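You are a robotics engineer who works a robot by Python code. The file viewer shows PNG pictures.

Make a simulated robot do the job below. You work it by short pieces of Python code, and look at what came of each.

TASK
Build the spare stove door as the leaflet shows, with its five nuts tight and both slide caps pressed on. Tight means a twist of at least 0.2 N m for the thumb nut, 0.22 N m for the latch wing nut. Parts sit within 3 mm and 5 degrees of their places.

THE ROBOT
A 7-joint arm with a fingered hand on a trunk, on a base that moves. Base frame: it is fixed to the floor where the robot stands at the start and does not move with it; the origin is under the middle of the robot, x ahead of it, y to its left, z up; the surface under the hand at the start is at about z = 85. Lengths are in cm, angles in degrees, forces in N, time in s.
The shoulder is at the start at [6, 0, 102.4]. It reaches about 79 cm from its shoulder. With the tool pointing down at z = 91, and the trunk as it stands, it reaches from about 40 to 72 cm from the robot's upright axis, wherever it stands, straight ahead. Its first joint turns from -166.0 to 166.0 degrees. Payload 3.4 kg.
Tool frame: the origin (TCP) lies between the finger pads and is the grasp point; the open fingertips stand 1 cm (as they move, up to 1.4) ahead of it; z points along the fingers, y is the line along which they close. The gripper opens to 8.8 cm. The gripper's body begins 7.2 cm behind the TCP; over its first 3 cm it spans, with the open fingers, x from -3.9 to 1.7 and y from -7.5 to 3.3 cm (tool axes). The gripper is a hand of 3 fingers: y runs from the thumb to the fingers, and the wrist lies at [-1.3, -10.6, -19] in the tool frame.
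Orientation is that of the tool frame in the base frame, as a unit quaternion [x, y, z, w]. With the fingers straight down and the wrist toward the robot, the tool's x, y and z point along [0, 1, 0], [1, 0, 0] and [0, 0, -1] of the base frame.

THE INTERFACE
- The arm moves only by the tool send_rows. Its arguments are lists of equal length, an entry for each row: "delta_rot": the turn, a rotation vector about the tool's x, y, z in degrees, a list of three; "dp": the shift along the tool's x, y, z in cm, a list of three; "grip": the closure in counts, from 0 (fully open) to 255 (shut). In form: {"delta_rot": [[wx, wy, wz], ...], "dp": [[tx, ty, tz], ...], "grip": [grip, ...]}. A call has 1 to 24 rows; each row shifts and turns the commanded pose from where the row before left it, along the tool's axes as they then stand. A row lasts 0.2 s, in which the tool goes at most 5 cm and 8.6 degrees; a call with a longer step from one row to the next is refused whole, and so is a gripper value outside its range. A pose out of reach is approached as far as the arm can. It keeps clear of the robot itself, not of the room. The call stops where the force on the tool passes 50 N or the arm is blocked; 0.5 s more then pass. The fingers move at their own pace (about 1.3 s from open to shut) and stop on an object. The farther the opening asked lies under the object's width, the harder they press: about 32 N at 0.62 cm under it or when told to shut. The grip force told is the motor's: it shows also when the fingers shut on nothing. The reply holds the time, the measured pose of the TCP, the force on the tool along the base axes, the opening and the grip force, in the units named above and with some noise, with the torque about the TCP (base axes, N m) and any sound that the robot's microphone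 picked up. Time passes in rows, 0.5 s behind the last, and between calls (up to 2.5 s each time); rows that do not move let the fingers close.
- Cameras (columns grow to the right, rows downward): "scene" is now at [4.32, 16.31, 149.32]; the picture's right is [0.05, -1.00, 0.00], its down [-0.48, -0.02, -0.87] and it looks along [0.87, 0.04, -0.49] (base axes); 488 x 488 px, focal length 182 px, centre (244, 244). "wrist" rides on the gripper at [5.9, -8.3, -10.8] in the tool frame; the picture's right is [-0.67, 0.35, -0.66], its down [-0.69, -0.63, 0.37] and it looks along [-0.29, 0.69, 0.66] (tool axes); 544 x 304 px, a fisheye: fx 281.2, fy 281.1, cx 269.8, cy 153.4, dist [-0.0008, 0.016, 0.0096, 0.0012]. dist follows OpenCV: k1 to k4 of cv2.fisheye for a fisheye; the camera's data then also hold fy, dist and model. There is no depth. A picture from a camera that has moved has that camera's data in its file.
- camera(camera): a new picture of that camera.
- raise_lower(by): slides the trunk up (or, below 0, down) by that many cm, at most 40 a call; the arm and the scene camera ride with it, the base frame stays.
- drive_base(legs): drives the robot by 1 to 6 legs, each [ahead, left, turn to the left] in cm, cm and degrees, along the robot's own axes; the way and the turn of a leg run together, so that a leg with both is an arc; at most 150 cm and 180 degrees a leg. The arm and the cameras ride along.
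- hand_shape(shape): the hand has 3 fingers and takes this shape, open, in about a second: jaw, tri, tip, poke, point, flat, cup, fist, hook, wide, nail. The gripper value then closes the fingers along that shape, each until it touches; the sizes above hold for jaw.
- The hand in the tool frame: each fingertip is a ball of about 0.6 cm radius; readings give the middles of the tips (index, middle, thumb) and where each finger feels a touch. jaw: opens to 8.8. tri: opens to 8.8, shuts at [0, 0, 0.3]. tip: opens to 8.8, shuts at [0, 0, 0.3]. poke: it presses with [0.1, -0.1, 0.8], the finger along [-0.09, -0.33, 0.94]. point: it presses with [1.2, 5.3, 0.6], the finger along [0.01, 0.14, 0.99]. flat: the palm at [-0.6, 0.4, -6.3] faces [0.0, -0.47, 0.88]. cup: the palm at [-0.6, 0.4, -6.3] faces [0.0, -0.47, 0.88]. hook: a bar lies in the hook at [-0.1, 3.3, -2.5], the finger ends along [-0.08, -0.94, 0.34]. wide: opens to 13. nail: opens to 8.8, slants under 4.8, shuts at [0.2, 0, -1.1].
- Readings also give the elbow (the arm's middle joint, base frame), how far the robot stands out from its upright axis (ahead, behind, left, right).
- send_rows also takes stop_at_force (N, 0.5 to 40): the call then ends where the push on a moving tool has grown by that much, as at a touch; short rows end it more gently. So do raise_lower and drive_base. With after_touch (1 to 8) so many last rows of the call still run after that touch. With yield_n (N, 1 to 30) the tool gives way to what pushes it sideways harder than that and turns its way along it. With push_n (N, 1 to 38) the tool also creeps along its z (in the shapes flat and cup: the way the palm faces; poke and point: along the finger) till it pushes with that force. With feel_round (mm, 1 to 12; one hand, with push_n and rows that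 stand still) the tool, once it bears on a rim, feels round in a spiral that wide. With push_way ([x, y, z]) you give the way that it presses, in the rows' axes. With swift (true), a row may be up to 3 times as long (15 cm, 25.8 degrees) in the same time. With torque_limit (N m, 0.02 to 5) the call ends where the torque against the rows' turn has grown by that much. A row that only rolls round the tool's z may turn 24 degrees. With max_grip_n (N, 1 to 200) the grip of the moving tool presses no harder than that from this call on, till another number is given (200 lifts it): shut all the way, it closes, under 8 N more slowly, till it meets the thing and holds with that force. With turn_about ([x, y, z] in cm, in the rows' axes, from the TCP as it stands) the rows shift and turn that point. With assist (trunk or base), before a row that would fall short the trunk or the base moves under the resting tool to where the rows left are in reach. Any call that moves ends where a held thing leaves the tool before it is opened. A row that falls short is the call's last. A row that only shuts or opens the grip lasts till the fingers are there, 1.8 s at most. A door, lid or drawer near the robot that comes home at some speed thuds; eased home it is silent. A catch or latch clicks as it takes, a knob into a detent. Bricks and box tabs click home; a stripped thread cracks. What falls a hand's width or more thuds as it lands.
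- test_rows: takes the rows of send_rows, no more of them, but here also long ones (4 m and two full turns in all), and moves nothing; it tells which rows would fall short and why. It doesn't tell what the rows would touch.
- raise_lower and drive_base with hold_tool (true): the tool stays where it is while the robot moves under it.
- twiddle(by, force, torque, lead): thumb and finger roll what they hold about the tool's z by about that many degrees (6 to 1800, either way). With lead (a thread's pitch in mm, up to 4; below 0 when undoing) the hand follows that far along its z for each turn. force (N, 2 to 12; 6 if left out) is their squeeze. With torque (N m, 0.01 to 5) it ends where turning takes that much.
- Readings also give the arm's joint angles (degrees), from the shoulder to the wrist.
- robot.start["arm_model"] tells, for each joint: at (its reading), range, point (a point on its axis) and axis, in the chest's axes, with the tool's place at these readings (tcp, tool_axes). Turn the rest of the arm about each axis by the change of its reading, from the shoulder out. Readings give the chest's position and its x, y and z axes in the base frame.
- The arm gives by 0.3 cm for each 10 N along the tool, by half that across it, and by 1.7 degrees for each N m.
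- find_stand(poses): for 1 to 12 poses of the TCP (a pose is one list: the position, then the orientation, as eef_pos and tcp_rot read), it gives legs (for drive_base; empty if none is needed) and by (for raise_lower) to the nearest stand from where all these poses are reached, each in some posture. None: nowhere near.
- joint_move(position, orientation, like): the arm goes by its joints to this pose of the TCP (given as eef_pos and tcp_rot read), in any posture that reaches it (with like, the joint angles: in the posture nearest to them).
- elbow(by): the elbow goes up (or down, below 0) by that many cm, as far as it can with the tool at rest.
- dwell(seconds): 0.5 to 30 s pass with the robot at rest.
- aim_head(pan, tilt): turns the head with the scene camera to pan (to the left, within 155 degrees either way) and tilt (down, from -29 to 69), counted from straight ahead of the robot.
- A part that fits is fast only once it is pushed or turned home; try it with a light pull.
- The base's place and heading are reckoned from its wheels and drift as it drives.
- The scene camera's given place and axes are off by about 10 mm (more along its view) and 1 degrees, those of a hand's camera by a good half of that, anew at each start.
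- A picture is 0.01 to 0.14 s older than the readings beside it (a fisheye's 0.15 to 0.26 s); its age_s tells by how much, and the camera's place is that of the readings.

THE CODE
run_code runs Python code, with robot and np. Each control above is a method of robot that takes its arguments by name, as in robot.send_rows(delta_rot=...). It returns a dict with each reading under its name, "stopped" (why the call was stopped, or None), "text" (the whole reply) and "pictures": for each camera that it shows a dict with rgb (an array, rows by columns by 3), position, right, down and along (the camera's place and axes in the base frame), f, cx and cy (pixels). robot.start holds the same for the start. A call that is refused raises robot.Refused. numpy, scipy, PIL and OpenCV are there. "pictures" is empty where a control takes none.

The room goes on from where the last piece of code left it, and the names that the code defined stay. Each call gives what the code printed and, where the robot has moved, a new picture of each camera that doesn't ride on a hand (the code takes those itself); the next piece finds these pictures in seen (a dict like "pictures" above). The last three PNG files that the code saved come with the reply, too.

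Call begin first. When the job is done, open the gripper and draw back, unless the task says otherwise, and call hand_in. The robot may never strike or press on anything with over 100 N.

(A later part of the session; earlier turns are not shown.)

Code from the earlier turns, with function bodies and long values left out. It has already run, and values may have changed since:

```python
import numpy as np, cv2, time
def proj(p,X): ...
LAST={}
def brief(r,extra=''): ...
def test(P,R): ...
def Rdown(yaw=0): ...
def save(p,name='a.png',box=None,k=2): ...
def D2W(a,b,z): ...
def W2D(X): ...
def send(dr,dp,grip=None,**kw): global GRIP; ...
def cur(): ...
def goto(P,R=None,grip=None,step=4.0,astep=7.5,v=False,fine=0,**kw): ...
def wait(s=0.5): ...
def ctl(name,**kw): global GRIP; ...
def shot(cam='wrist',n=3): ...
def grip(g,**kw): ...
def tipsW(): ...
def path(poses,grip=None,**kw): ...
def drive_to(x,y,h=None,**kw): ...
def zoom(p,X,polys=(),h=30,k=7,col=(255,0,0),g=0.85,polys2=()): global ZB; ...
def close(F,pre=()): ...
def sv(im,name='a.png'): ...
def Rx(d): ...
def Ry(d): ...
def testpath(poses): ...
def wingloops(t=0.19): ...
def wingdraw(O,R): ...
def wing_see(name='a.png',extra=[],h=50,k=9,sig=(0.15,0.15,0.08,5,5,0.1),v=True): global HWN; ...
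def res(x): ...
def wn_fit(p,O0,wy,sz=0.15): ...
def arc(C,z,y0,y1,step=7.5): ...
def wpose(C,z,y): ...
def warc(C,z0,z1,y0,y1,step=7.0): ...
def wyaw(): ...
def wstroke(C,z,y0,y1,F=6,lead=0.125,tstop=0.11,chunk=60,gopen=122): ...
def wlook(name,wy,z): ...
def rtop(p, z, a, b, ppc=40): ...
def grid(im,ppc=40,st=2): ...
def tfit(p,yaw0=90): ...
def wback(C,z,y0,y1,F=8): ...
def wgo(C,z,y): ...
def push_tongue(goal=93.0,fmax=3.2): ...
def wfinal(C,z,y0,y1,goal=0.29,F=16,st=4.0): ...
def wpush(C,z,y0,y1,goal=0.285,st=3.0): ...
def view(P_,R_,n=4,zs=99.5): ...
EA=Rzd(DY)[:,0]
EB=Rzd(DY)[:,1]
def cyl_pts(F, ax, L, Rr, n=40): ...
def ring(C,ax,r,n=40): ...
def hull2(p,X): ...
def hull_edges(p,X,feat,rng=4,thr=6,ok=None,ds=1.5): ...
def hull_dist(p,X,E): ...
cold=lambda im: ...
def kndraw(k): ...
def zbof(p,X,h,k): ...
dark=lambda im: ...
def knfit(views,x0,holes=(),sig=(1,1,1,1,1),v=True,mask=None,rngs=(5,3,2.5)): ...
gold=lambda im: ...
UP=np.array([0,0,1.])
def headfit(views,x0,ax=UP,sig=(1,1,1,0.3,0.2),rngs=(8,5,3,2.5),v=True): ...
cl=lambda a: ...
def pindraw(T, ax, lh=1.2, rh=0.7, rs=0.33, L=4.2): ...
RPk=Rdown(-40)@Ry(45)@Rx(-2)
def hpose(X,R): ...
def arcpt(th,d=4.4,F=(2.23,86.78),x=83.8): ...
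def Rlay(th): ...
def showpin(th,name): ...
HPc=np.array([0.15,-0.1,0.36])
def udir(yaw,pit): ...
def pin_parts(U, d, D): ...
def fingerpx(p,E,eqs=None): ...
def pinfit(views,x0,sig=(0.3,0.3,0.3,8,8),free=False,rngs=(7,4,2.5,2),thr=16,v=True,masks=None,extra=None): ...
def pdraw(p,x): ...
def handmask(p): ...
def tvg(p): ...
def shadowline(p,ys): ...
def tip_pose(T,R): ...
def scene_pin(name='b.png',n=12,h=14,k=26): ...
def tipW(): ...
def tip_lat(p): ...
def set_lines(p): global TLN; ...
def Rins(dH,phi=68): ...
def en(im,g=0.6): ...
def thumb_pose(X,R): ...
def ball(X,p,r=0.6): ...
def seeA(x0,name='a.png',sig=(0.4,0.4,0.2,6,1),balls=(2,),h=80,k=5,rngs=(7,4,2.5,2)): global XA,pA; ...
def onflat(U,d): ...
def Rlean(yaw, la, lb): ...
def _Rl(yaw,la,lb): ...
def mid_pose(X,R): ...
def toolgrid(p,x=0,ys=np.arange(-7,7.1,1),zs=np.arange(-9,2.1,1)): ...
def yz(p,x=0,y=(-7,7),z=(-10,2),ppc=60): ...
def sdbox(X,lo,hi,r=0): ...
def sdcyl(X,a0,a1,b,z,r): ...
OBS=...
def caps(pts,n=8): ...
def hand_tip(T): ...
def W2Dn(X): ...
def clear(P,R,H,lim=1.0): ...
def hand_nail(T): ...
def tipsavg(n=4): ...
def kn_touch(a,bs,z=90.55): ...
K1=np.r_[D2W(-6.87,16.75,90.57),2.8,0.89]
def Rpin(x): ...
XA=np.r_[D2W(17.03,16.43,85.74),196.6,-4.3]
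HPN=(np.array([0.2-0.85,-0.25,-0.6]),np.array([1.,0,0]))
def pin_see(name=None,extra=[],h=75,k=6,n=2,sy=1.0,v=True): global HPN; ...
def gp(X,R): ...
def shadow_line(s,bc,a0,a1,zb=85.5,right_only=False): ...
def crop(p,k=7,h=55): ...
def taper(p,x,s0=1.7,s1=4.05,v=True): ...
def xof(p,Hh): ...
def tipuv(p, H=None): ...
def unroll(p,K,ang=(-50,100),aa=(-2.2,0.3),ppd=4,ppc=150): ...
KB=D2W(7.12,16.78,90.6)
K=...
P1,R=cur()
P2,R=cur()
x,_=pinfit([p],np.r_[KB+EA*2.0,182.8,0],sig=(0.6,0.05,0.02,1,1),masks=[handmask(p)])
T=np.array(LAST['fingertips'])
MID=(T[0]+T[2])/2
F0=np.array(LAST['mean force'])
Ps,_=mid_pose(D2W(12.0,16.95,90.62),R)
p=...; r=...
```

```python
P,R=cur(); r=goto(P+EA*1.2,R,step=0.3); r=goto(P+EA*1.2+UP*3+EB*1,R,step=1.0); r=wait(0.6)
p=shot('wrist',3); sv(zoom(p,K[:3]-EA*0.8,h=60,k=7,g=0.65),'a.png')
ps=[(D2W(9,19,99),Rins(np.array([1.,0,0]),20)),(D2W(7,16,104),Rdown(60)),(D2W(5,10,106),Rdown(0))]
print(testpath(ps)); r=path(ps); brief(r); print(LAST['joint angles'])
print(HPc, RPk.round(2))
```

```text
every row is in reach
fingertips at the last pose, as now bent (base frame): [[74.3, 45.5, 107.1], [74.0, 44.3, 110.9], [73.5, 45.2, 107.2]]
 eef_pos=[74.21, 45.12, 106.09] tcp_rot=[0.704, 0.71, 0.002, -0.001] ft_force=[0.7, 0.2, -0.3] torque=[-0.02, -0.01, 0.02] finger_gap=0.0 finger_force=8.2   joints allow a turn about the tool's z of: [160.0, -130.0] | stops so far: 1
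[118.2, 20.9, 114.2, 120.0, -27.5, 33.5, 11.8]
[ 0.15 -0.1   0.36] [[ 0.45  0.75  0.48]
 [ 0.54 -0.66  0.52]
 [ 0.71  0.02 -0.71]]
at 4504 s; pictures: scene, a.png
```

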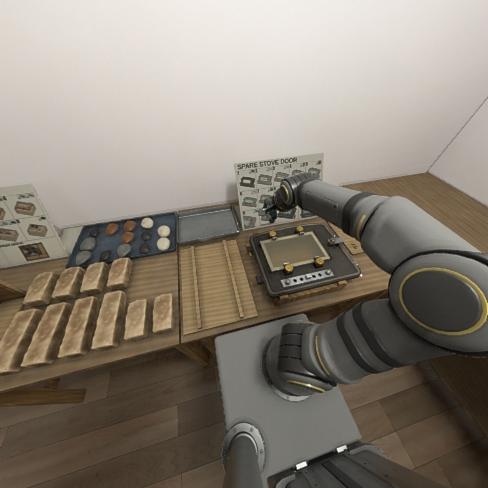

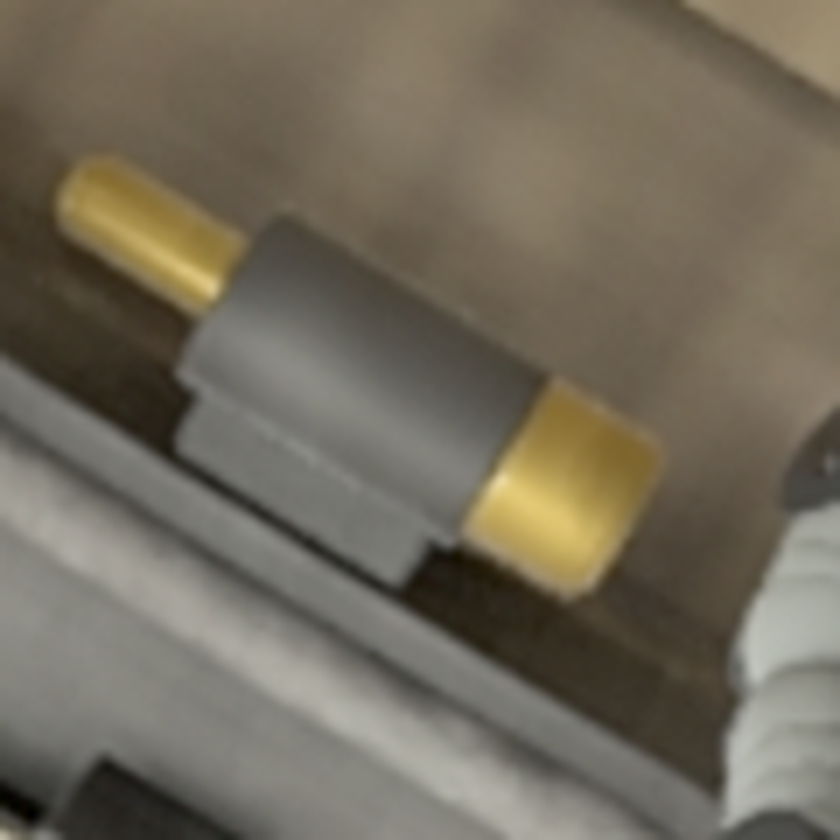

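```python
print(LAST['elbow'],LAST['stands out'])
r=ctl('elbow',by=20); print(LAST['elbow'],LAST['joint angles'],r.get('stopped'))
r=ctl('hand_shape',shape='tip'); r=grip(168,max_grip_n=4)
r=drive_to(27.0,30); r=drive_to(29.6,13); print(cur()[0],LAST['joint angles'],LAST['trunk travel left (down, up)'])
HBp=np.array([103.33,5.86,91.07]); TP=np.array([0.01,0,0.33])
Pp=HBp-RPk@TP
print(testpath([(np.array([92,0,103.]),Rdown(-30)@Ry(25)),(Pp-RPk[:,2]*4+UP*1.5,RPk),(Pp,RPk)]))
```

```text
[33.31, 41.03, 132.63] [49.9, 26.4, 27.8, 28.0]
[33.28, 42.91, 133.21] [125.1, 16.7, 118.8, 120.1, -18.6, 31.9, 4.8] None
base [26.99, 29.8, 2.9] None
base [29.67, 13.56, 2.7] None
[ 75.693   8.89  106.115] [125.0, 16.7, 118.7, 120.1, -18.7, 31.9, 4.8] [-55.1, 3.9]
every row is in reach
fingertips at the last pose, as now bent (base frame): [[104.9, 4.6, 91.1], [100.7, 3.5, 93.6], [101.7, 7.2, 91.1]]
at 4511 s; pictures: scene
```

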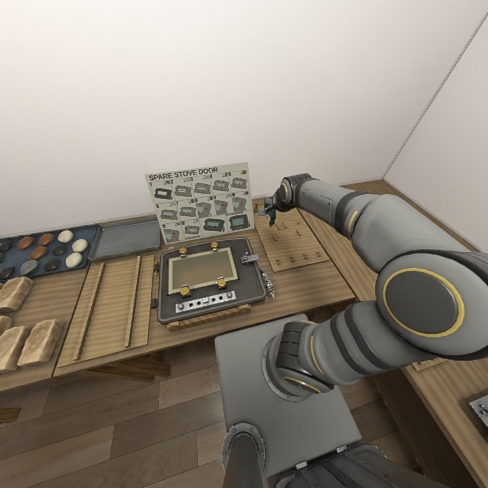

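```python
r=goto(np.array([86,0,104.]),Rdown(-25)@Ry(20),step=3,astep=6); r=goto(Pp-RPk[:,2]*6+UP*1.0+[0,-1.5,0],RPk,step=2,astep=6); r=wait(0.6); print(LAST['joint angles'])
h1=shot('wrist',3)
r=goto(Pp-RPk[:,2]*3+UP*0.5,RPk,step=1,stop_at_force=2.5); brief(r); r=wait(0.6)
h2=shot('wrist',3)
x0=np.r_[103.33,5.86,91.6,1.12,0.73]
cl=lambda a: np.vstack([a,a[:1]])
dh=lambda x:[cl(ring(x[:3],UP,x[4])),cl(ring(x[:3]-UP*x[3],UP,x[4]))]
sv(np.hstack([np.asarray(zoom(h,x0[:3],dh(x0),h=45,k=7)) for h in (h1,h2)]),'a.png'); save(h2,'b.png',k=2)
```

```text
[43.8, 53.6, 35.9, 74.9, -11.9, 5.2, 36.1]
 eef_pos=[101.86, 4.19, 93.95] tcp_rot=[0.84, 0.384, 0.354, -0.144] ft_force=[0.2, -0.5, 0.8] torque=[-0.01, 0.0, -0.01] finger_gap=3.17 finger_force=0.0   joints allow a turn about the tool's z of: [60.0, -70.0] | stops so far: 1
at 4519 s; pictures: scene, a.png, b.png
```

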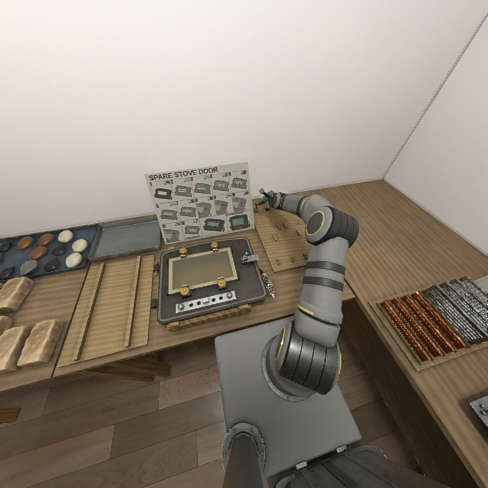

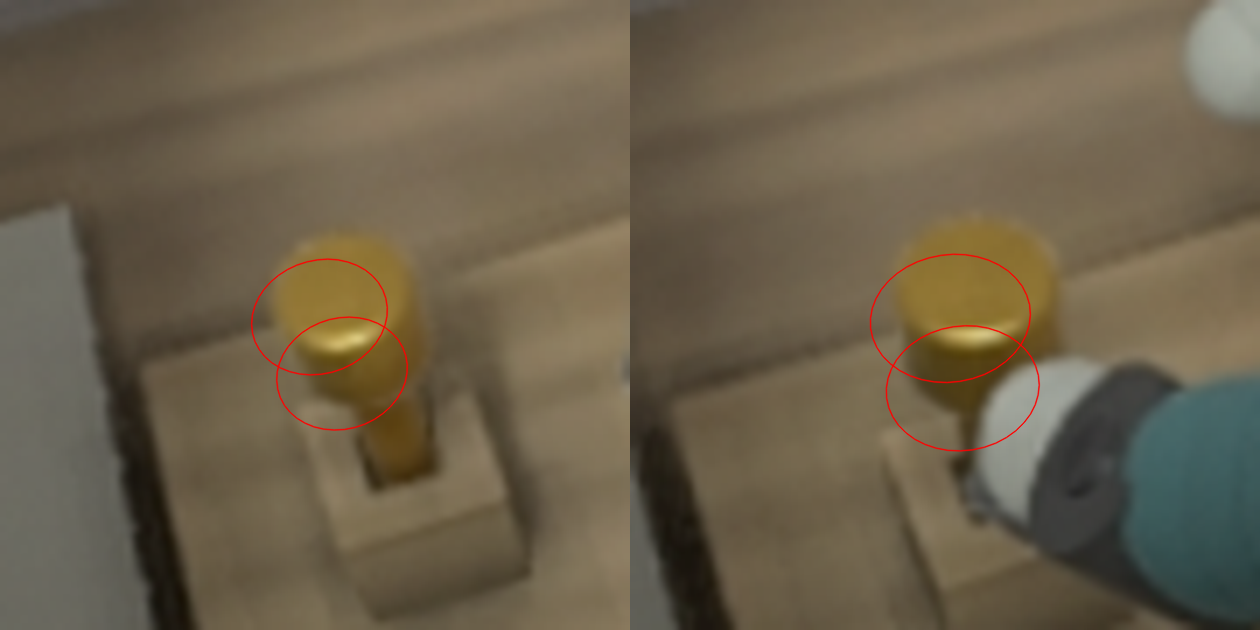

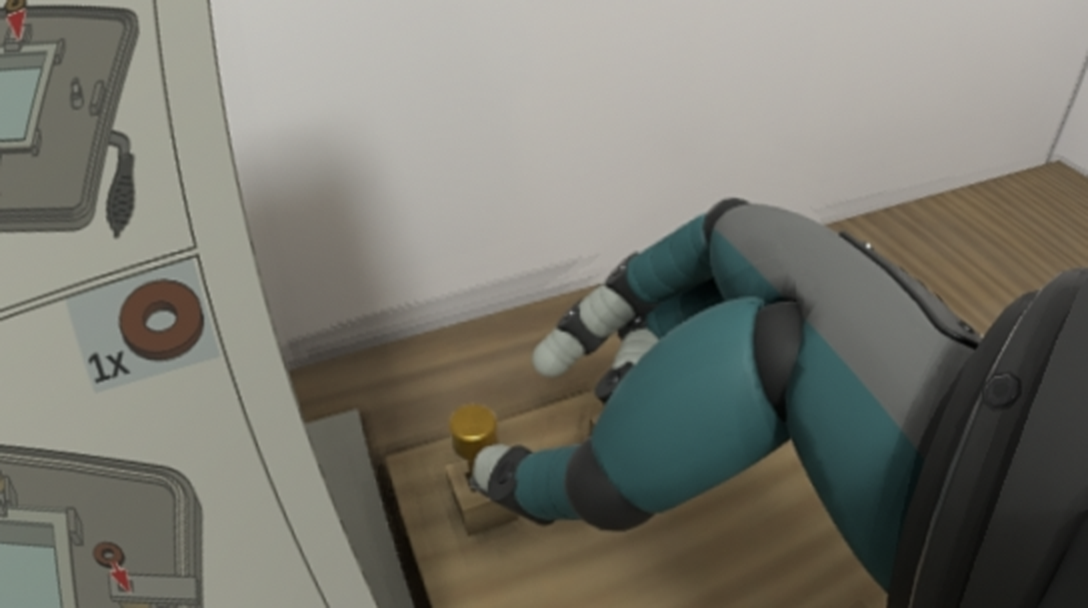

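```python
R3=Rdown(-15)@Ry(45)
r=goto(Pp-RPk[:,2]*6+UP*1.0+[0,-1.5,0],RPk,step=1.5)
P3=np.array([99.5,-2.0,93.8]); print(test(P3,R3))
r=goto(P3,R3,step=1.5,astep=5); r=wait(0.6); h3=shot('wrist',3)
xa=headfit([h1,h2],np.r_[103.8,5.7,91.6,1.12,0.73],sig=(1,1,0.5,0.1,0.03))
xb=headfit([h1,h2,h3],xa,sig=(1,1,0.5,0.1,0.03))
sv(np.hstack([np.asarray(zoom(h,xb[:3],dh(xb),h=35,k=7)) for h in (h1,h2,h3)]),'a.png')
```

```text
every row is in reach
fingertips at the last pose, as now bent (base frame): [[101.5, -2.4, 93.5], [98.3, -5.2, 96.1], [97.5, -1.4, 93.6]]
[103.58   5.55  91.66   1.08   0.71] [ 0.   0.4 -0.  -0.3] [69, 68]
[103.58   5.55  91.67   1.06   0.71] [ 0.1  0.5 -0.1 -0.2  0.  -0.1] [69, 68, 64]
at 4522 s; pictures: scene, a.png
```

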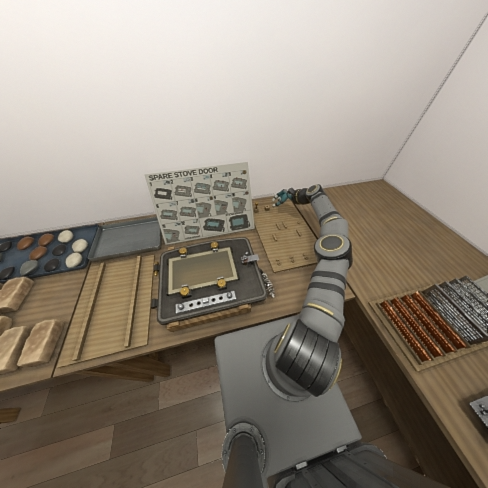

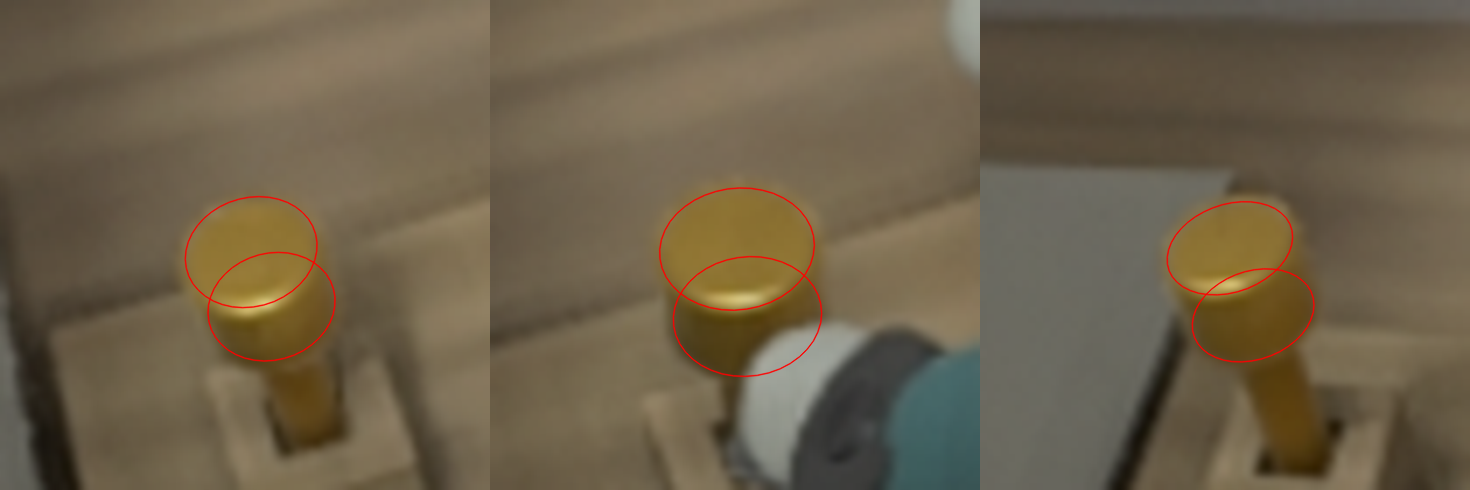

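```python
HBp=np.array([103.58,5.55,91.12]); Pp=HBp-RPk@TP
r=goto(Pp-RPk[:,2]*5+UP*1.0+[0,-1.0,0],RPk,step=1.5,astep=5); r=goto(Pp-RPk[:,2]*2.0+UP*0.3,RPk,step=1.0); r=goto(Pp,RPk,step=0.4,stop_at_force=2); brief(r); r=wait(0.6)
h4=shot('wrist',3); xc=headfit([h4],xb,sig=(0.3,0.3,0.01,0.01,0.01),rngs=(4,3,2.5))
P,R=cur(); print('head in tool',R.T@(xc[:3]-UP*0.55-P),LAST['fingertips'])
Tw=tipsW(); sv(zoom(h4,xc[:3],dh(xc),h=55,k=7,polys2=[ball(Tw[i],h4) for i in (0,2)]),'a.png')
```

```text
eef_pos=[103.34, 5.25, 91.31] tcp_rot=[0.842, 0.384, 0.35, -0.146] ft_force=[-0.5, 0.1, 0.0] torque=[-0.01, -0.02, 0.02] finger_gap=3.17 finger_force=0.1   joints allow a turn about the tool's z of: [50.0, -70.0] | stops so far: 1
[103.61   5.67  91.67   1.06   0.72] [-0. -0.] [96]
head in tool [ 0.146 -0.085  0.453] [[-0.02, 2.08, 0.3], [-0.79, -0.32, -4.01], [-0.05, -2.13, 0.22]]
at 4527 s; pictures: scene, a.png
```

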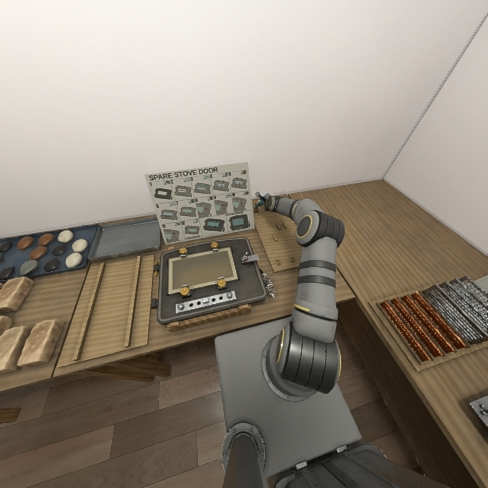

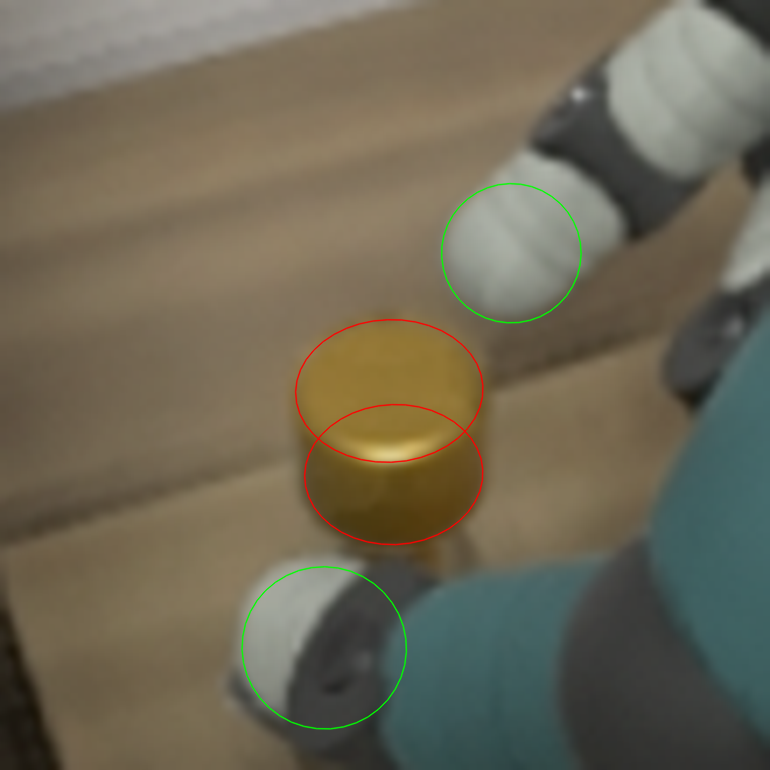

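```python
P,R=cur(); r=goto(P+R@[0.11,-0.05,0.14],RPk,step=0.2); r=wait(0.5)
h4=shot('wrist',3); xc=headfit([h4],xc,sig=(0.3,0.3,0.01,0.01,0.01),rngs=(4,3,2.5)); P,R=cur(); print('head in tool',R.T@(xc[:3]-UP*0.55-P))
r=close(4); print(LAST['fingertips'])
P,R=cur()
if LAST['finger_gap']>0.8:
    r=goto(P+UP*3.6,RPk,step=0.5,stop_at_force=3); brief(r); r=wait(0.5)
def hang_see(name=None,n=2,d0=None):
    global HPc,HD
    p=shot('wrist',n); P,R=cur(); d=R@HD; U=P+R@HPc+0.56*d
    # work in a frame-free way: the fit uses yaw/pitch, so keep pitch off the pole
    x0=np.r_[U,np.degrees(np.arctan2(d[1],d[0])),np.degrees(np.arcsin(np.clip(d[2],-1,1)))]
    if name: sv(zoom(p,U+d*1.2,pdraw(p,x0),h=65,k=6),name)
    return p
HPc=np.array([0.04,-0.05,0.31]); HD=RPk.T@-UP
p=hang_see('a.png'); print(LAST['finger_gap'],LAST.get('touch'))
```

```text
[103.65   5.59  91.67   1.07   0.73] [-0. -0.] [92]
head in tool [0.02  0.041 0.31 ]
 eef_pos=[103.44, 5.38, 91.46] tcp_rot=[0.842, 0.384, 0.35, -0.146] ft_force=[0.2, 0.2, 0.2] torque=[-0.02, 0.02, 0.05] finger_gap=1.19 finger_force=3.9   mean force: [-0.07, -0.08, 0.41] | touch: [[0.12, 0.73, 0.46], -, [0.15, -0.77, 0.33]] | stops so far: 1
[[0.08, 1.11, 0.37], [-0.68, -0.26, -4.52], [0.0, -1.34, 0.18]]
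 eef_pos=[103.46, 5.38, 94.84] tcp_rot=[0.84, 0.383, 0.353, -0.15] ft_force=[-1.0, 0.6, -1.7] torque=[0.01, 0.0, 0.02] finger_gap=1.0 finger_force=4.4   touch: [[0.07, 0.77, 0.42], -, [0.13, -0.75, 0.3]] | joints allow a turn about the tool's z of: [50.0, -70.0] | stops so far: 1
1.0 [[0.18, 0.83, 0.39], None, [0.17, -0.77, 0.26]]
at 4534 s; pictures: scene, a.png
```

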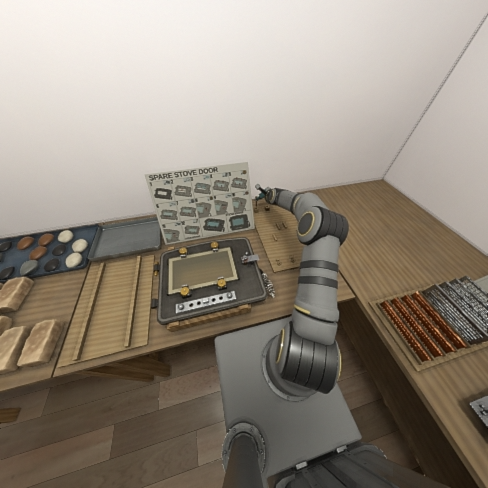

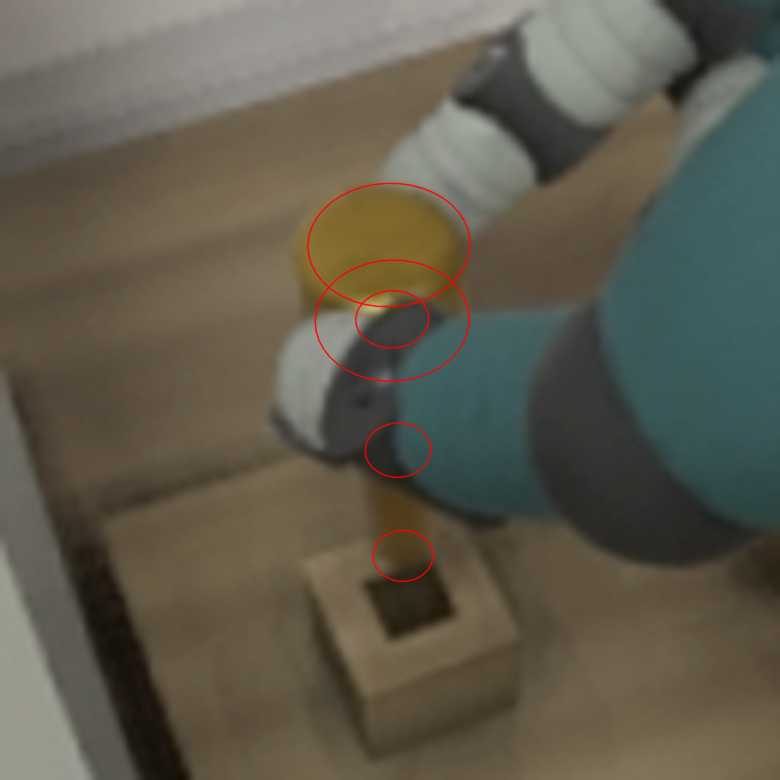

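```python
def headpos(p):
    # centre of the gold blob near the head, in pixels
    im=np.asarray(p['rgb']).astype(float); u,v=proj(p,p['P']+p['R']@(HPc-HD*0.56)); u0,v0=int(u)-22,int(v)-20
    c=im[v0:v0+30,u0:u0+44]; s=c.sum(-1)+1; m=((c[...,0]-c[...,2])/s>0.24); ys,xs=np.nonzero(m)
    return (round(xs.mean()+u0,1),round(ys.mean()+v0,1),int(m.sum())) if m.sum() else None
print(headpos(p)); pB0=p
P,R=cur()
r=goto(P+UP*1.5+[-1,-1.5,0],RPk,step=1.0); r=goto(np.array([87.5,2.5,96.5]),RPk,step=2.0); r=wait(0.5)
p=hang_see('a.png'); print(headpos(p),LAST['finger_gap'],LAST.get('touch'),LAST['joint angles'])
```

```text
(np.float64(259.7), np.float64(199.2), 415)
(np.float64(259.5), np.float64(198.3), 421) 1.21 [[0.13, 0.8, 0.38], None, [0.17, -0.82, 0.34]] [68.2, 35.2, 49.2, 114.2, -20.7, -10.0, 44.3]
at 4537 s; pictures: scene, a.png
```

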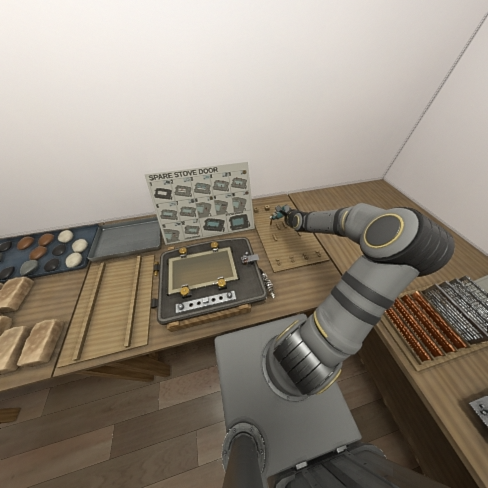

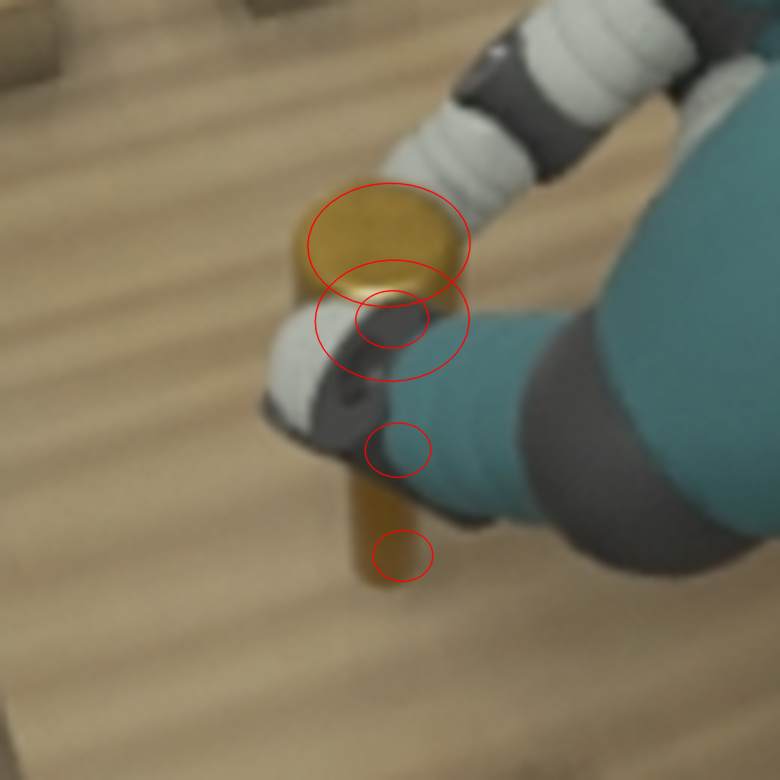

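```python
r=goto(cur()[0]+[1.0,0,0.3],RPk)
r=drive_to(28.0,48.5); brief(r)
p=hang_see('a.png'); print(headpos(p),LAST['finger_gap'],LAST.get('touch'),cur()[0])
def Rl(yaw,t): return Rdown(yaw)@Ry(t)@Rx(-2)
YL=-75
def hp(X,R): return (np.array(X,float)-R@np.array([0.12,-0.05,0.36]),R)
ps=[hp([85,52,96.8],Rl(-50,45)),hp([76,62,95],Rl(-65,45)),hp(D2W(-2,32,93),Rl(YL,45)),hp(D2W(3,33,86.5),Rl(YL,-20))]
print(testpath(ps))
```

```text
base [28.4, 47.64, 2.7] None
 eef_pos=[87.05, 36.97, 96.83] tcp_rot=[0.84, 0.382, 0.354, -0.15] ft_force=[-0.4, 0.0, 0.8] torque=[0.06, 0.02, 0.01] finger_gap=1.12 finger_force=4.0   touch: [[0.12, 0.84, 0.41], -, [0.14, -0.8, 0.36]] | stops so far: 1
(np.float64(259.7), np.float64(199.1), 407) 1.12 [[0.12, 0.84, 0.41], None, [0.14, -0.8, 0.36]] [87.062 37.026 96.807]
every row is in reach
fingertips at the last pose, as now bent (base frame): [[71.1, 66.8, 86.5], [71.6, 68.6, 91.4], [70.4, 69.2, 86.6]]
at 4540 s; pictures: scene, a.png
```

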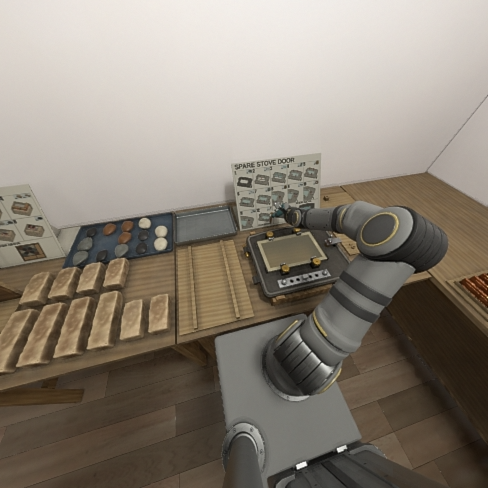

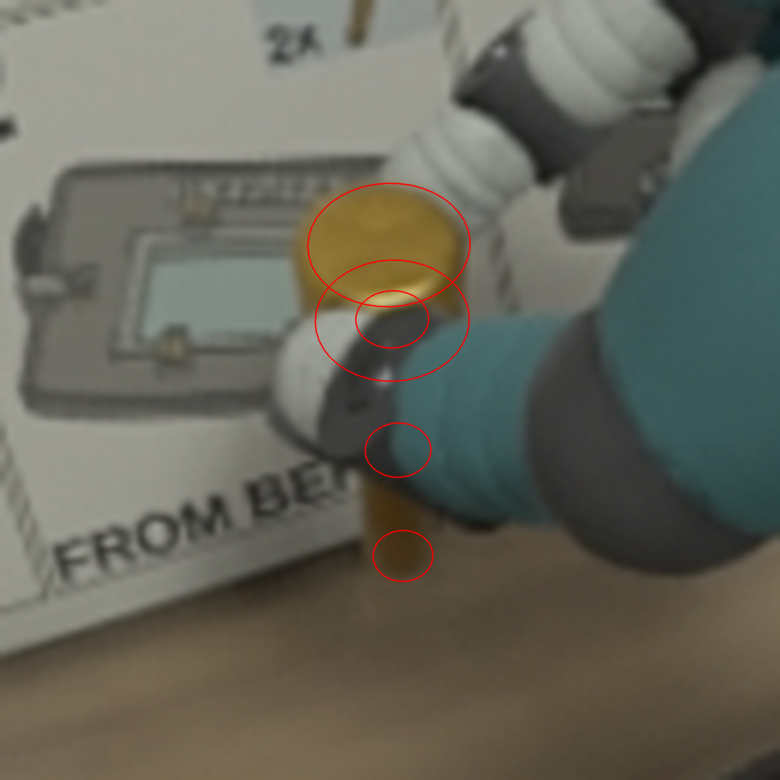

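```python
r=goto(*hp([86,56,96.6],Rl(-52,45)),step=2.5,astep=4); r=goto(*hp([77,66,94.8],Rl(-68,45)),step=2.2,astep=4); r=goto(*hp(D2W(0,33,93.5),Rl(YL,45)),step=2.0,astep=4)
r=goto(*hp(D2W(0,33,91.3),Rl(YL,45)),step=0.6); brief(r)
p=hang_see(); print(headpos(p),LAST['finger_gap'],LAST['joint angles'])
r=goto(*hp(D2W(1.0,33.2,91.0),Rl(YL,20)),step=0.6,astep=4); brief(r); r=wait(0.5)
p=hang_see('a.png'); print(headpos(p),LAST['finger_gap'],LAST.get('touch')); save(p,'b.png',k=2)
```

```text
eef_pos=[67.6, 67.66, 91.39] tcp_rot=[0.917, 0.112, 0.381, -0.034] ft_force=[-0.4, -0.4, -0.8] torque=[0.03, 0.0, -0.01] finger_gap=1.1 finger_force=3.9   touch: [[0.12, 0.68, 0.36], -, [0.12, -0.82, 0.38]] | joints allow a turn about the tool's z of: [190.0, -70.0] | stops so far: 1
(np.float64(258.3), np.float64(199.0), 411) 1.1 [-26.9, 29.1, 29.5, 126.7, 99.3, -72.6, 28.9]
 eef_pos=[68.67, 67.87, 91.25] tcp_rot=[0.976, 0.125, 0.176, -0.007] ft_force=[-0.3, 1.0, -0.8] torque=[0.01, -0.01, -0.02] finger_gap=1.16 finger_force=3.2   touch: [[0.11, 0.67, 0.34], -, [0.04, -0.8, 0.27]] | joints allow a turn about the tool's z of: [230.0, -360.0] | stops so far: 1
(np.float64(258.2), np.float64(199.1), 448) 1.2 [[0.09, 0.68, 0.4], None, [0.1, -0.8, 0.31]]
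at 4549 s; pictures: scene, a.png, b.png
```

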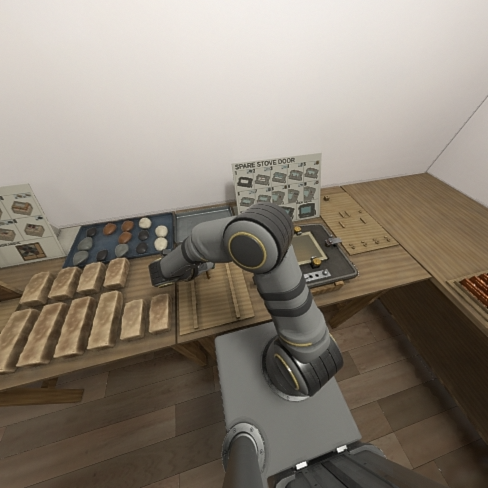

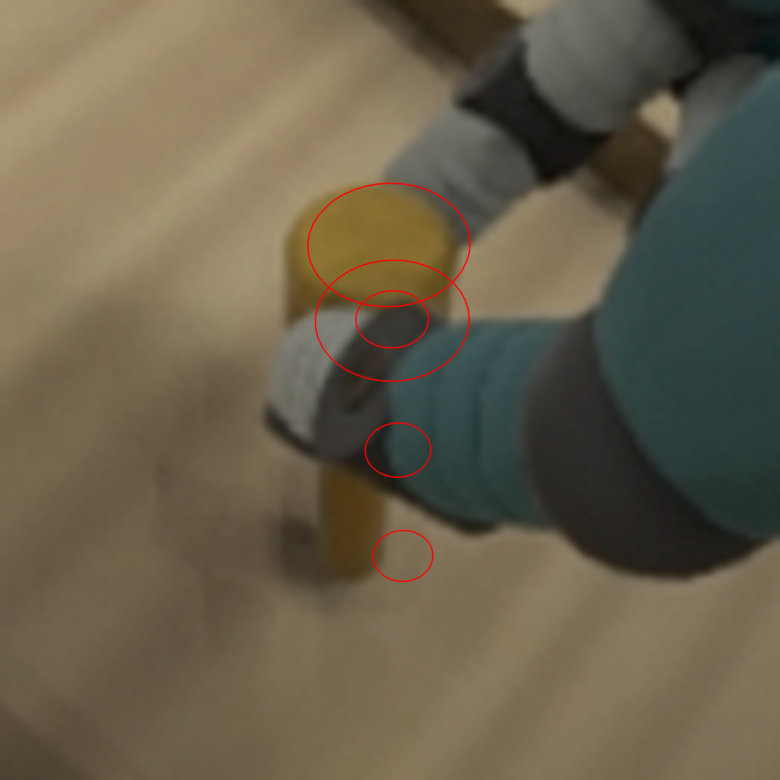

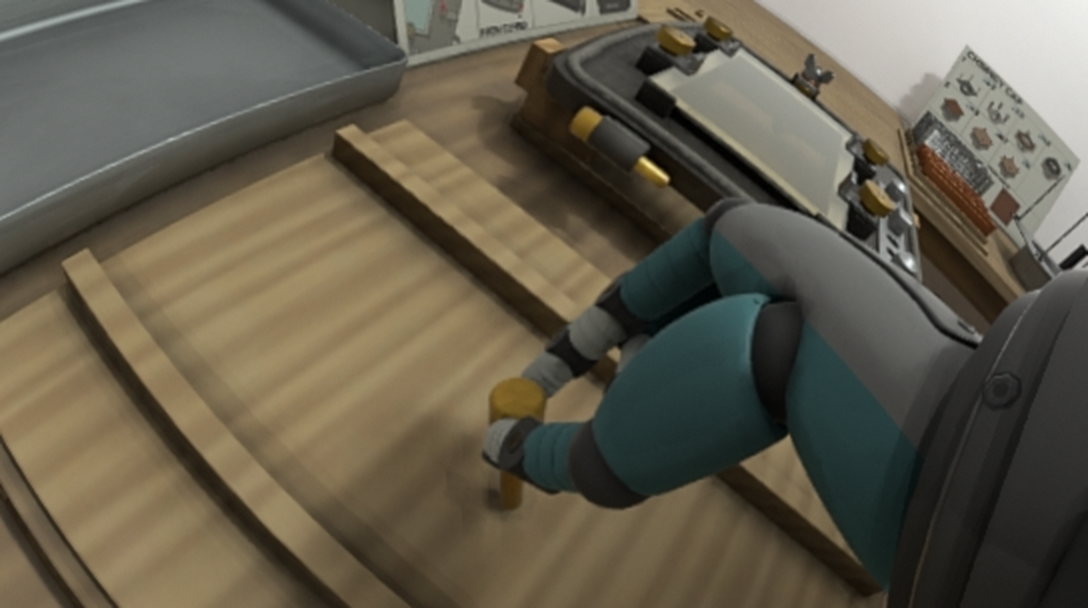

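```python
xh=udir(YL+90,0); T0=D2W(1.0,33.2,0)-xh*1.5
def arcB(th):
    t=np.radians(th); X=T0+xh*(5.11*np.sin(t)+0.008*(th-17)); X[2]=85.5+4.91*np.cos(t)+0.2+0.145*np.sin(t)
    return hp(X,Rl(YL,max(20-(th-17)*0.85,-24)))
ps=[arcB(th) for th in (24,30,36,42,48,54,60,66,72,77,81)]
ps[0]=(ps[0][0]+UP*0.25,ps[0][1])
print(testpath(ps))
r=path(ps); brief(r)
p=shot('wrist',2); sv(zoom(p,cur()[0]-xh*1.5,h=70,k=6),'a.png'); print(LAST['finger_gap'],LAST.get('touch'),W2D(cur()[0]+cur()[1]@[0.12,-0.05,0.36]))
```

```text
every row is in reach
fingertips at the last pose, as now bent (base frame): [[73.0, 67.9, 86.7], [74.0, 69.8, 91.5], [72.5, 70.3, 86.8]]
 eef_pos=[72.96, 69.08, 87.18] tcp_rot=[0.969, 0.132, -0.204, 0.045] ft_force=[-0.5, -0.2, 3.7] torque=[0.02, 0.02, -0.01] finger_gap=1.19 finger_force=2.9   touch: [[0.2, 0.76, 0.49], -, [-0.01, -0.85, 0.41]] | joints allow a turn about the tool's z of: [10.0, -120.0] | stops so far: 1
1.19 [[0.2, 0.76, 0.49], None, [-0.01, -0.85, 0.41]] [ 5.04 34.07 86.73]
at 4552 s; pictures: scene, a.png
```

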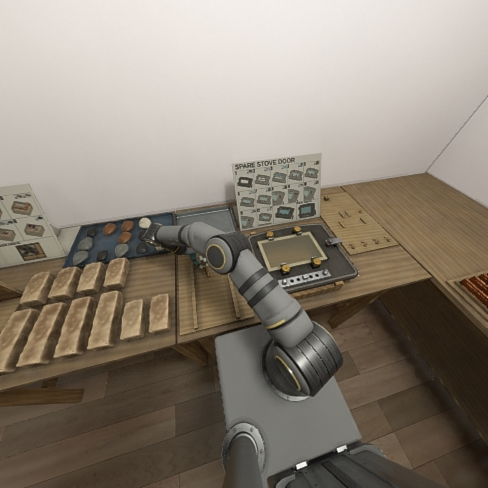

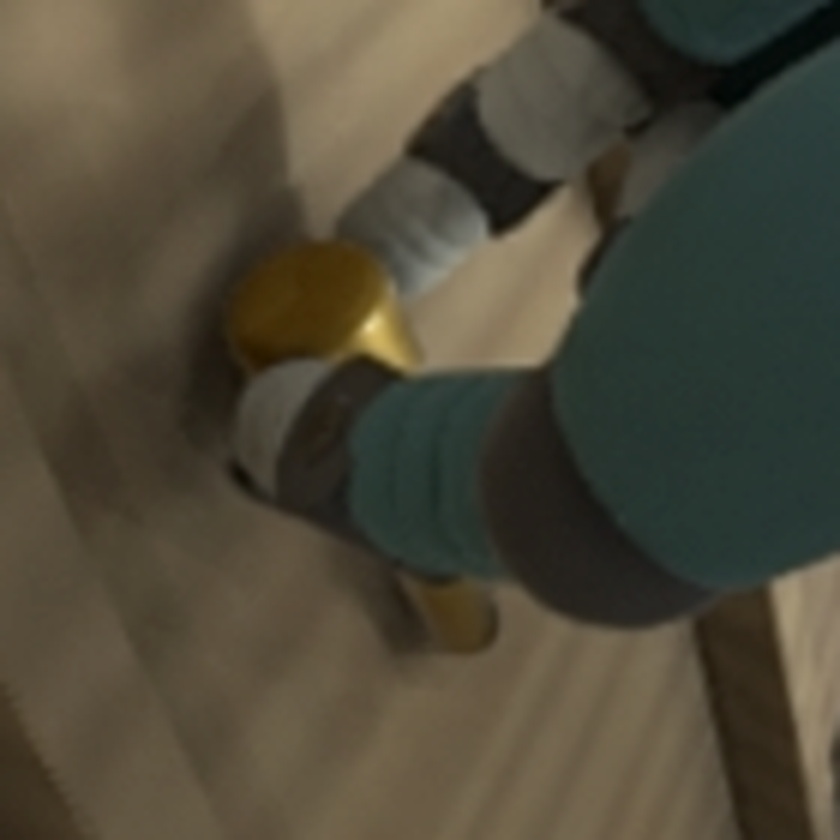

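```python
r=wait(0.5); print(LAST['mean force'],LAST.get('touch'))
P,R=cur(); r=goto(P+UP*0.08,R); r=wait(0.5); print(LAST['mean force'])
r=send([[0,0,0]]*3,[[0,0,0]]*3,[215,203,185]); r=wait(0.8); print(LAST['finger_gap'],LAST.get('touch'))
r=goto(P+UP*2.0,R,step=0.5); r=goto(P+UP*7,R,step=1.5); r=wait(0.5)
ZB0=85.95
def onflat(U,d): return np.array([(U[2]-ZB0-0.73)/0.05]*2+[(np.degrees(np.arcsin(d[2]))+4.3)/0.2])
x0=np.r_[D2W(4.5,33.95,ZB0+0.73),195,-4.3]
vb=seeA(x0,balls=(0,2),sig=(0.5,0.5,0.3,10,1),h=60,k=6)
```

```text
[0.17, 0.47, 3.58] [[0.01, 0.7, 0.34], None, [0.0, -0.74, 0.36]]
[0.48, 0.29, 3.63]
2.27 None
pin [ 72.06  68.76  86.68 195.6   -4.36]   [(62, 86)]
U [ 4.19 33.82 86.68] head [ 4.73 33.95 86.72] tip [-0.24 32.82 86.33]
at 4560 s; pictures: scene, a.png
```

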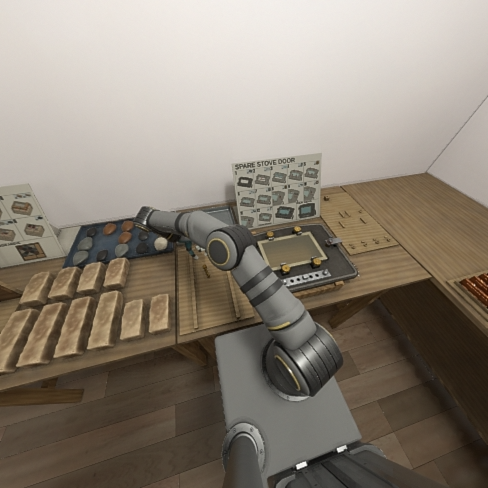

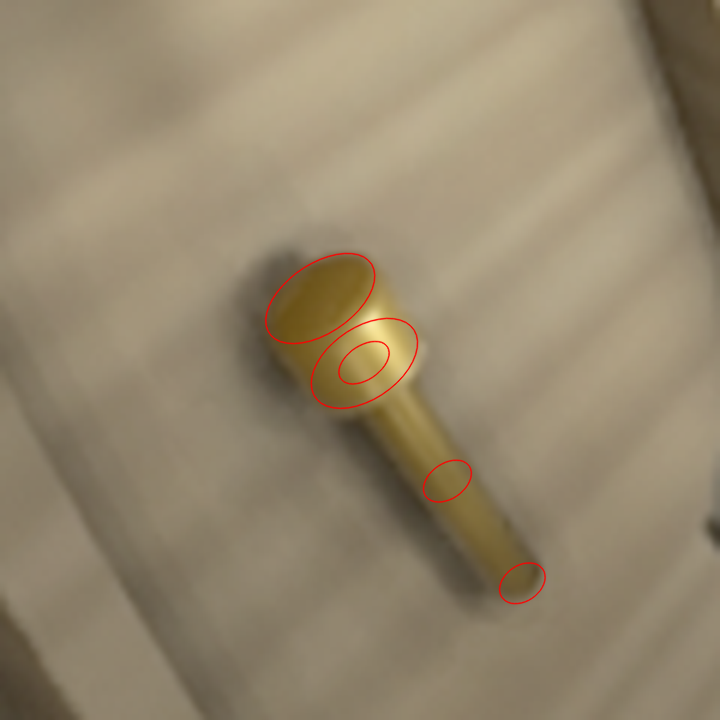

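```python
XB=XA.copy(); OBS['board']=lambda X:sdbox(X,(-20,19.9,84),(16.8,45,86.0))
r=goto(cur()[0]+UP*5,step=2)
r=goto(D2W(2,29,101),Rdown(-20),step=2.5,astep=7); r=goto(D2W(2,26,101),Rdown(40),step=2.5,astep=7); r=goto(D2W(1,24,100),Rdown(92.8),step=2.5,astep=7); brief(r); print(LAST['joint angles'],LAST['elbow'])
r=grip(170,max_grip_n=2); r=wait(0.5); T=np.array(LAST['fingertips']); MID=(T[0]+T[2])/2; H=hand_tip(T)
RI=Rins(udir(0,0)*np.cos(np.radians(14))+np.array([0,0,np.sin(np.radians(14))]),65)
ps=[mid_pose(D2W(-2.8,17.5,96),RI),mid_pose(D2W(-2.8,17.0,90.6),RI),mid_pose(D2W(-8.1,16.9,90.6),RI)]
print([clear(*q,H,1.0) for q in ps],testpath(ps))
r=goto(*ps[0],step=1.5,astep=6); r=goto(*mid_pose(D2W(-2.8,17.3,92.5),RI),step=1,stop_at_force=2.5); r=wait(0.6); print(LAST['joint angles'],LAST['elbow'])
k5=shot('wrist',3); sv(zoom(k5,K1[:3],kndraw(K1),h=70,k=6,g=0.7),'a.png')
```

```text
goto eef_pos=[69.94, 60.39, 100.76] tcp_rot=[0.301, 0.954, 0.0, 0.001] ft_force=[-0.2, 0.6, 0.5] torque=[0.02, 0.05, 0.02] finger_gap=2.28 finger_force=0.0   out of reach, approached as far as the arm can: row 3 (row 3: joint 2, 7 at its end (1 is at the shoulder); short by 0.3 cm and 5.0 degrees) | joints allow a turn about the tool's z of: [360.0, 0.0] | stops so far: 1
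 eef_pos=[69.94, 60.39, 100.76] tcp_rot=[0.301, 0.954, 0.0, 0.001] ft_force=[-0.2, 0.6, 0.5] torque=[0.02, 0.05, 0.02] finger_gap=2.28 finger_force=0.0   out of reach, approached as far as the arm can: row 3 (row 3: joint 2, 7 at its end (1 is at the shoulder); short by 0.3 cm and 5.0 degrees) | joints allow a turn about the tool's z of: [360.0, 0.0] | stops so far: 1
[-112.1, -82.8, -69.4, 123.8, 103.2, -65.9, -172.8] [47.95, 25.91, 112.05]
[{}, {'th-door': 0.73, 'ix-rail': 0.9}, {'th-door': 0.66, 'th-kn1': 0.61, 'ix-kn1': 0.6, 'ix-rail': 0.98}] would fall short: row 1, 2, 3, 4, 5, 6, 7, 8, 9, 10 (row 1: joint 2, 7 at its end (1 is at the shoulder); short by 0.6 cm and 4.0 degrees; another posture of the arm reaches the last pose; with assist the robot looks for a place from which the rows are in reach)
fingertips at the last pose, as now bent (base frame): [[60.3, 52.1, 88.7], [62.1, 54.9, 92.6], [60.6, 50.5, 92.6]]
goto eef_pos=[69.77, 60.23, 100.66] tcp_rot=[0.297, 0.955, -0.023, -0.007] ft_force=[-0.5, -0.5, -0.2] torque=[0.02, -0.02, -0.02] finger_gap=2.78 finger_force=0.0   out of reach, approached as far as the arm can: row 1 (row 1: joint 2, 7 at its end (1 is at the shoulder); short by 0.5 cm and 3.0 degrees) | joints allow a turn about the tool's z of: [160.0, 0.0] | stops so far: 1
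goto eef_pos=[69.44, 59.99, 100.42] tcp_rot=[0.293, 0.955, -0.046, -0.007] ft_force=[-0.1, 0.0, 0.4] torque=[0.02, -0.01, 0.02] finger_gap=2.78 finger_force=0.0   out of reach, approached as far as the arm can: row 1 (row 1: joint 2, 7 at its end (1 is at the shoulder); short by 0.6 cm and 3.0 degrees) | joints allow a turn about the tool's z of: [150.0, 0.0] | stops so far: 1
[-115.6, -83.9, -69.7, 122.4, 101.6, -72.2, -172.3] [49.35, 26.9, 112.28]
at 4571 s; pictures: scene, a.png
```

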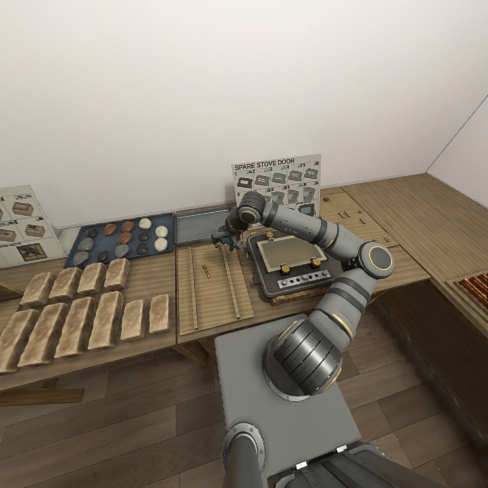

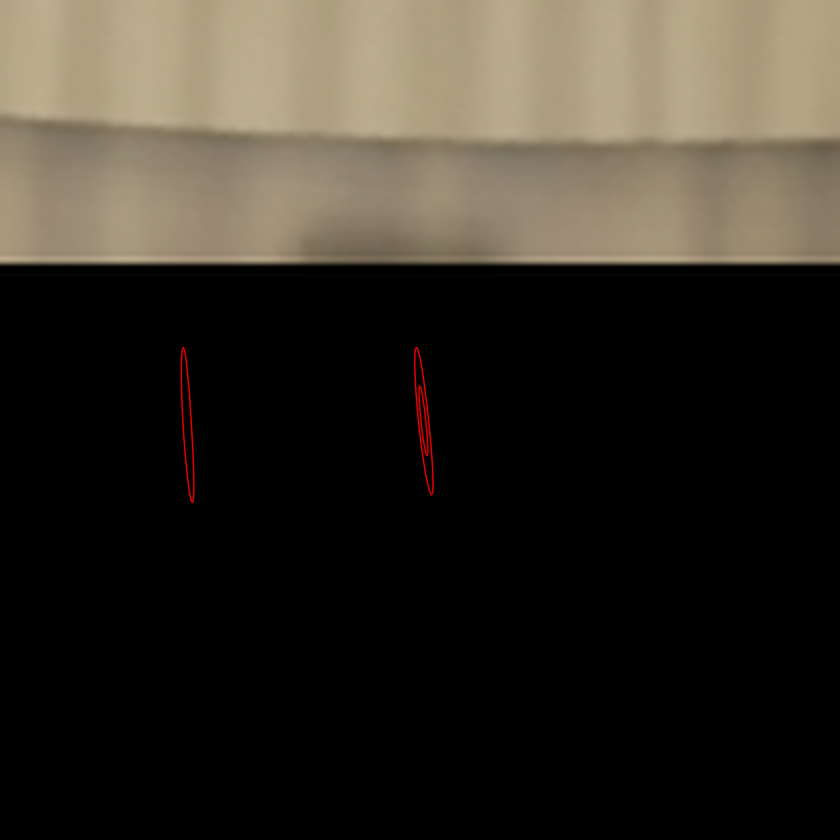

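```python
r=goto(D2W(2,27,104),Rdown(30),step=2,astep=6); print(LAST['joint angles'],LAST['elbow'])
r=goto(np.array([70,62,114.]),Rdown(0),step=2.5,astep=6); print(LAST['joint angles'],LAST['elbow'])
r=goto(np.array([72,62,116.]),Rdown(-10)@Ry(10),step=2.5,astep=6); print(LAST['joint angles'],LAST['elbow'],LAST['trunk travel left (down, up)'])
print(robot.start['arm_model'])
```

```text
[-110.4, -61.8, -68.0, 125.9, 102.3, -59.6, -139.4] [46.09, 28.77, 121.58]
[-110.6, -42.7, -57.0, 112.3, 112.3, -76.4, -114.8] [43.1, 33.94, 128.18]
[-110.8, -42.0, -58.4, 107.6, 112.9, -75.0, -105.4] [43.32, 34.41, 128.35] [-55.1, 3.9]
{'at': [36.04, 7.88, -11.56, 79.67, 30.06, 68.24, -52.37], 'range': [[-164.0, 164.0], [-84.0, 118.0], [-147.0, 147.0], [2.0, 147.0], [-164.0, 164.0], [-115.0, 115.0], [-172.0, 172.0]], 'point': [[6.04, -0.01, -15.32], [6.05, -0.01, 0.03], [6.92, -0.65, 7.77], [11.23, -4.63, 25.36], [17.92, -11.76, 29.23], [32.19, -27.3, 30.18], [36.4, -27.3, 24.59]], 'axis': [[-0.0005, 0.0001, -1.0], [0.5883, 0.8087, -0.0002], [0.1113, -0.0808, 0.9905], [0.7368, 0.6755, -0.0277], [0.676, -0.7355, 0.045], [0.6327, 0.6106, 0.4763], [0.6014, -0.0001, -0.7989]], 'slides': [False, False, False, False, False, False, False], 'tcp': [42.78, -26.03, 11.19], 'tool_axes': [[0.0, 1.0, -0.0001], [1.0, 0.0, -0.0005], [-0.0005, -0.0001, -1.0]]}
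at 4576 s; pictures: scene
```

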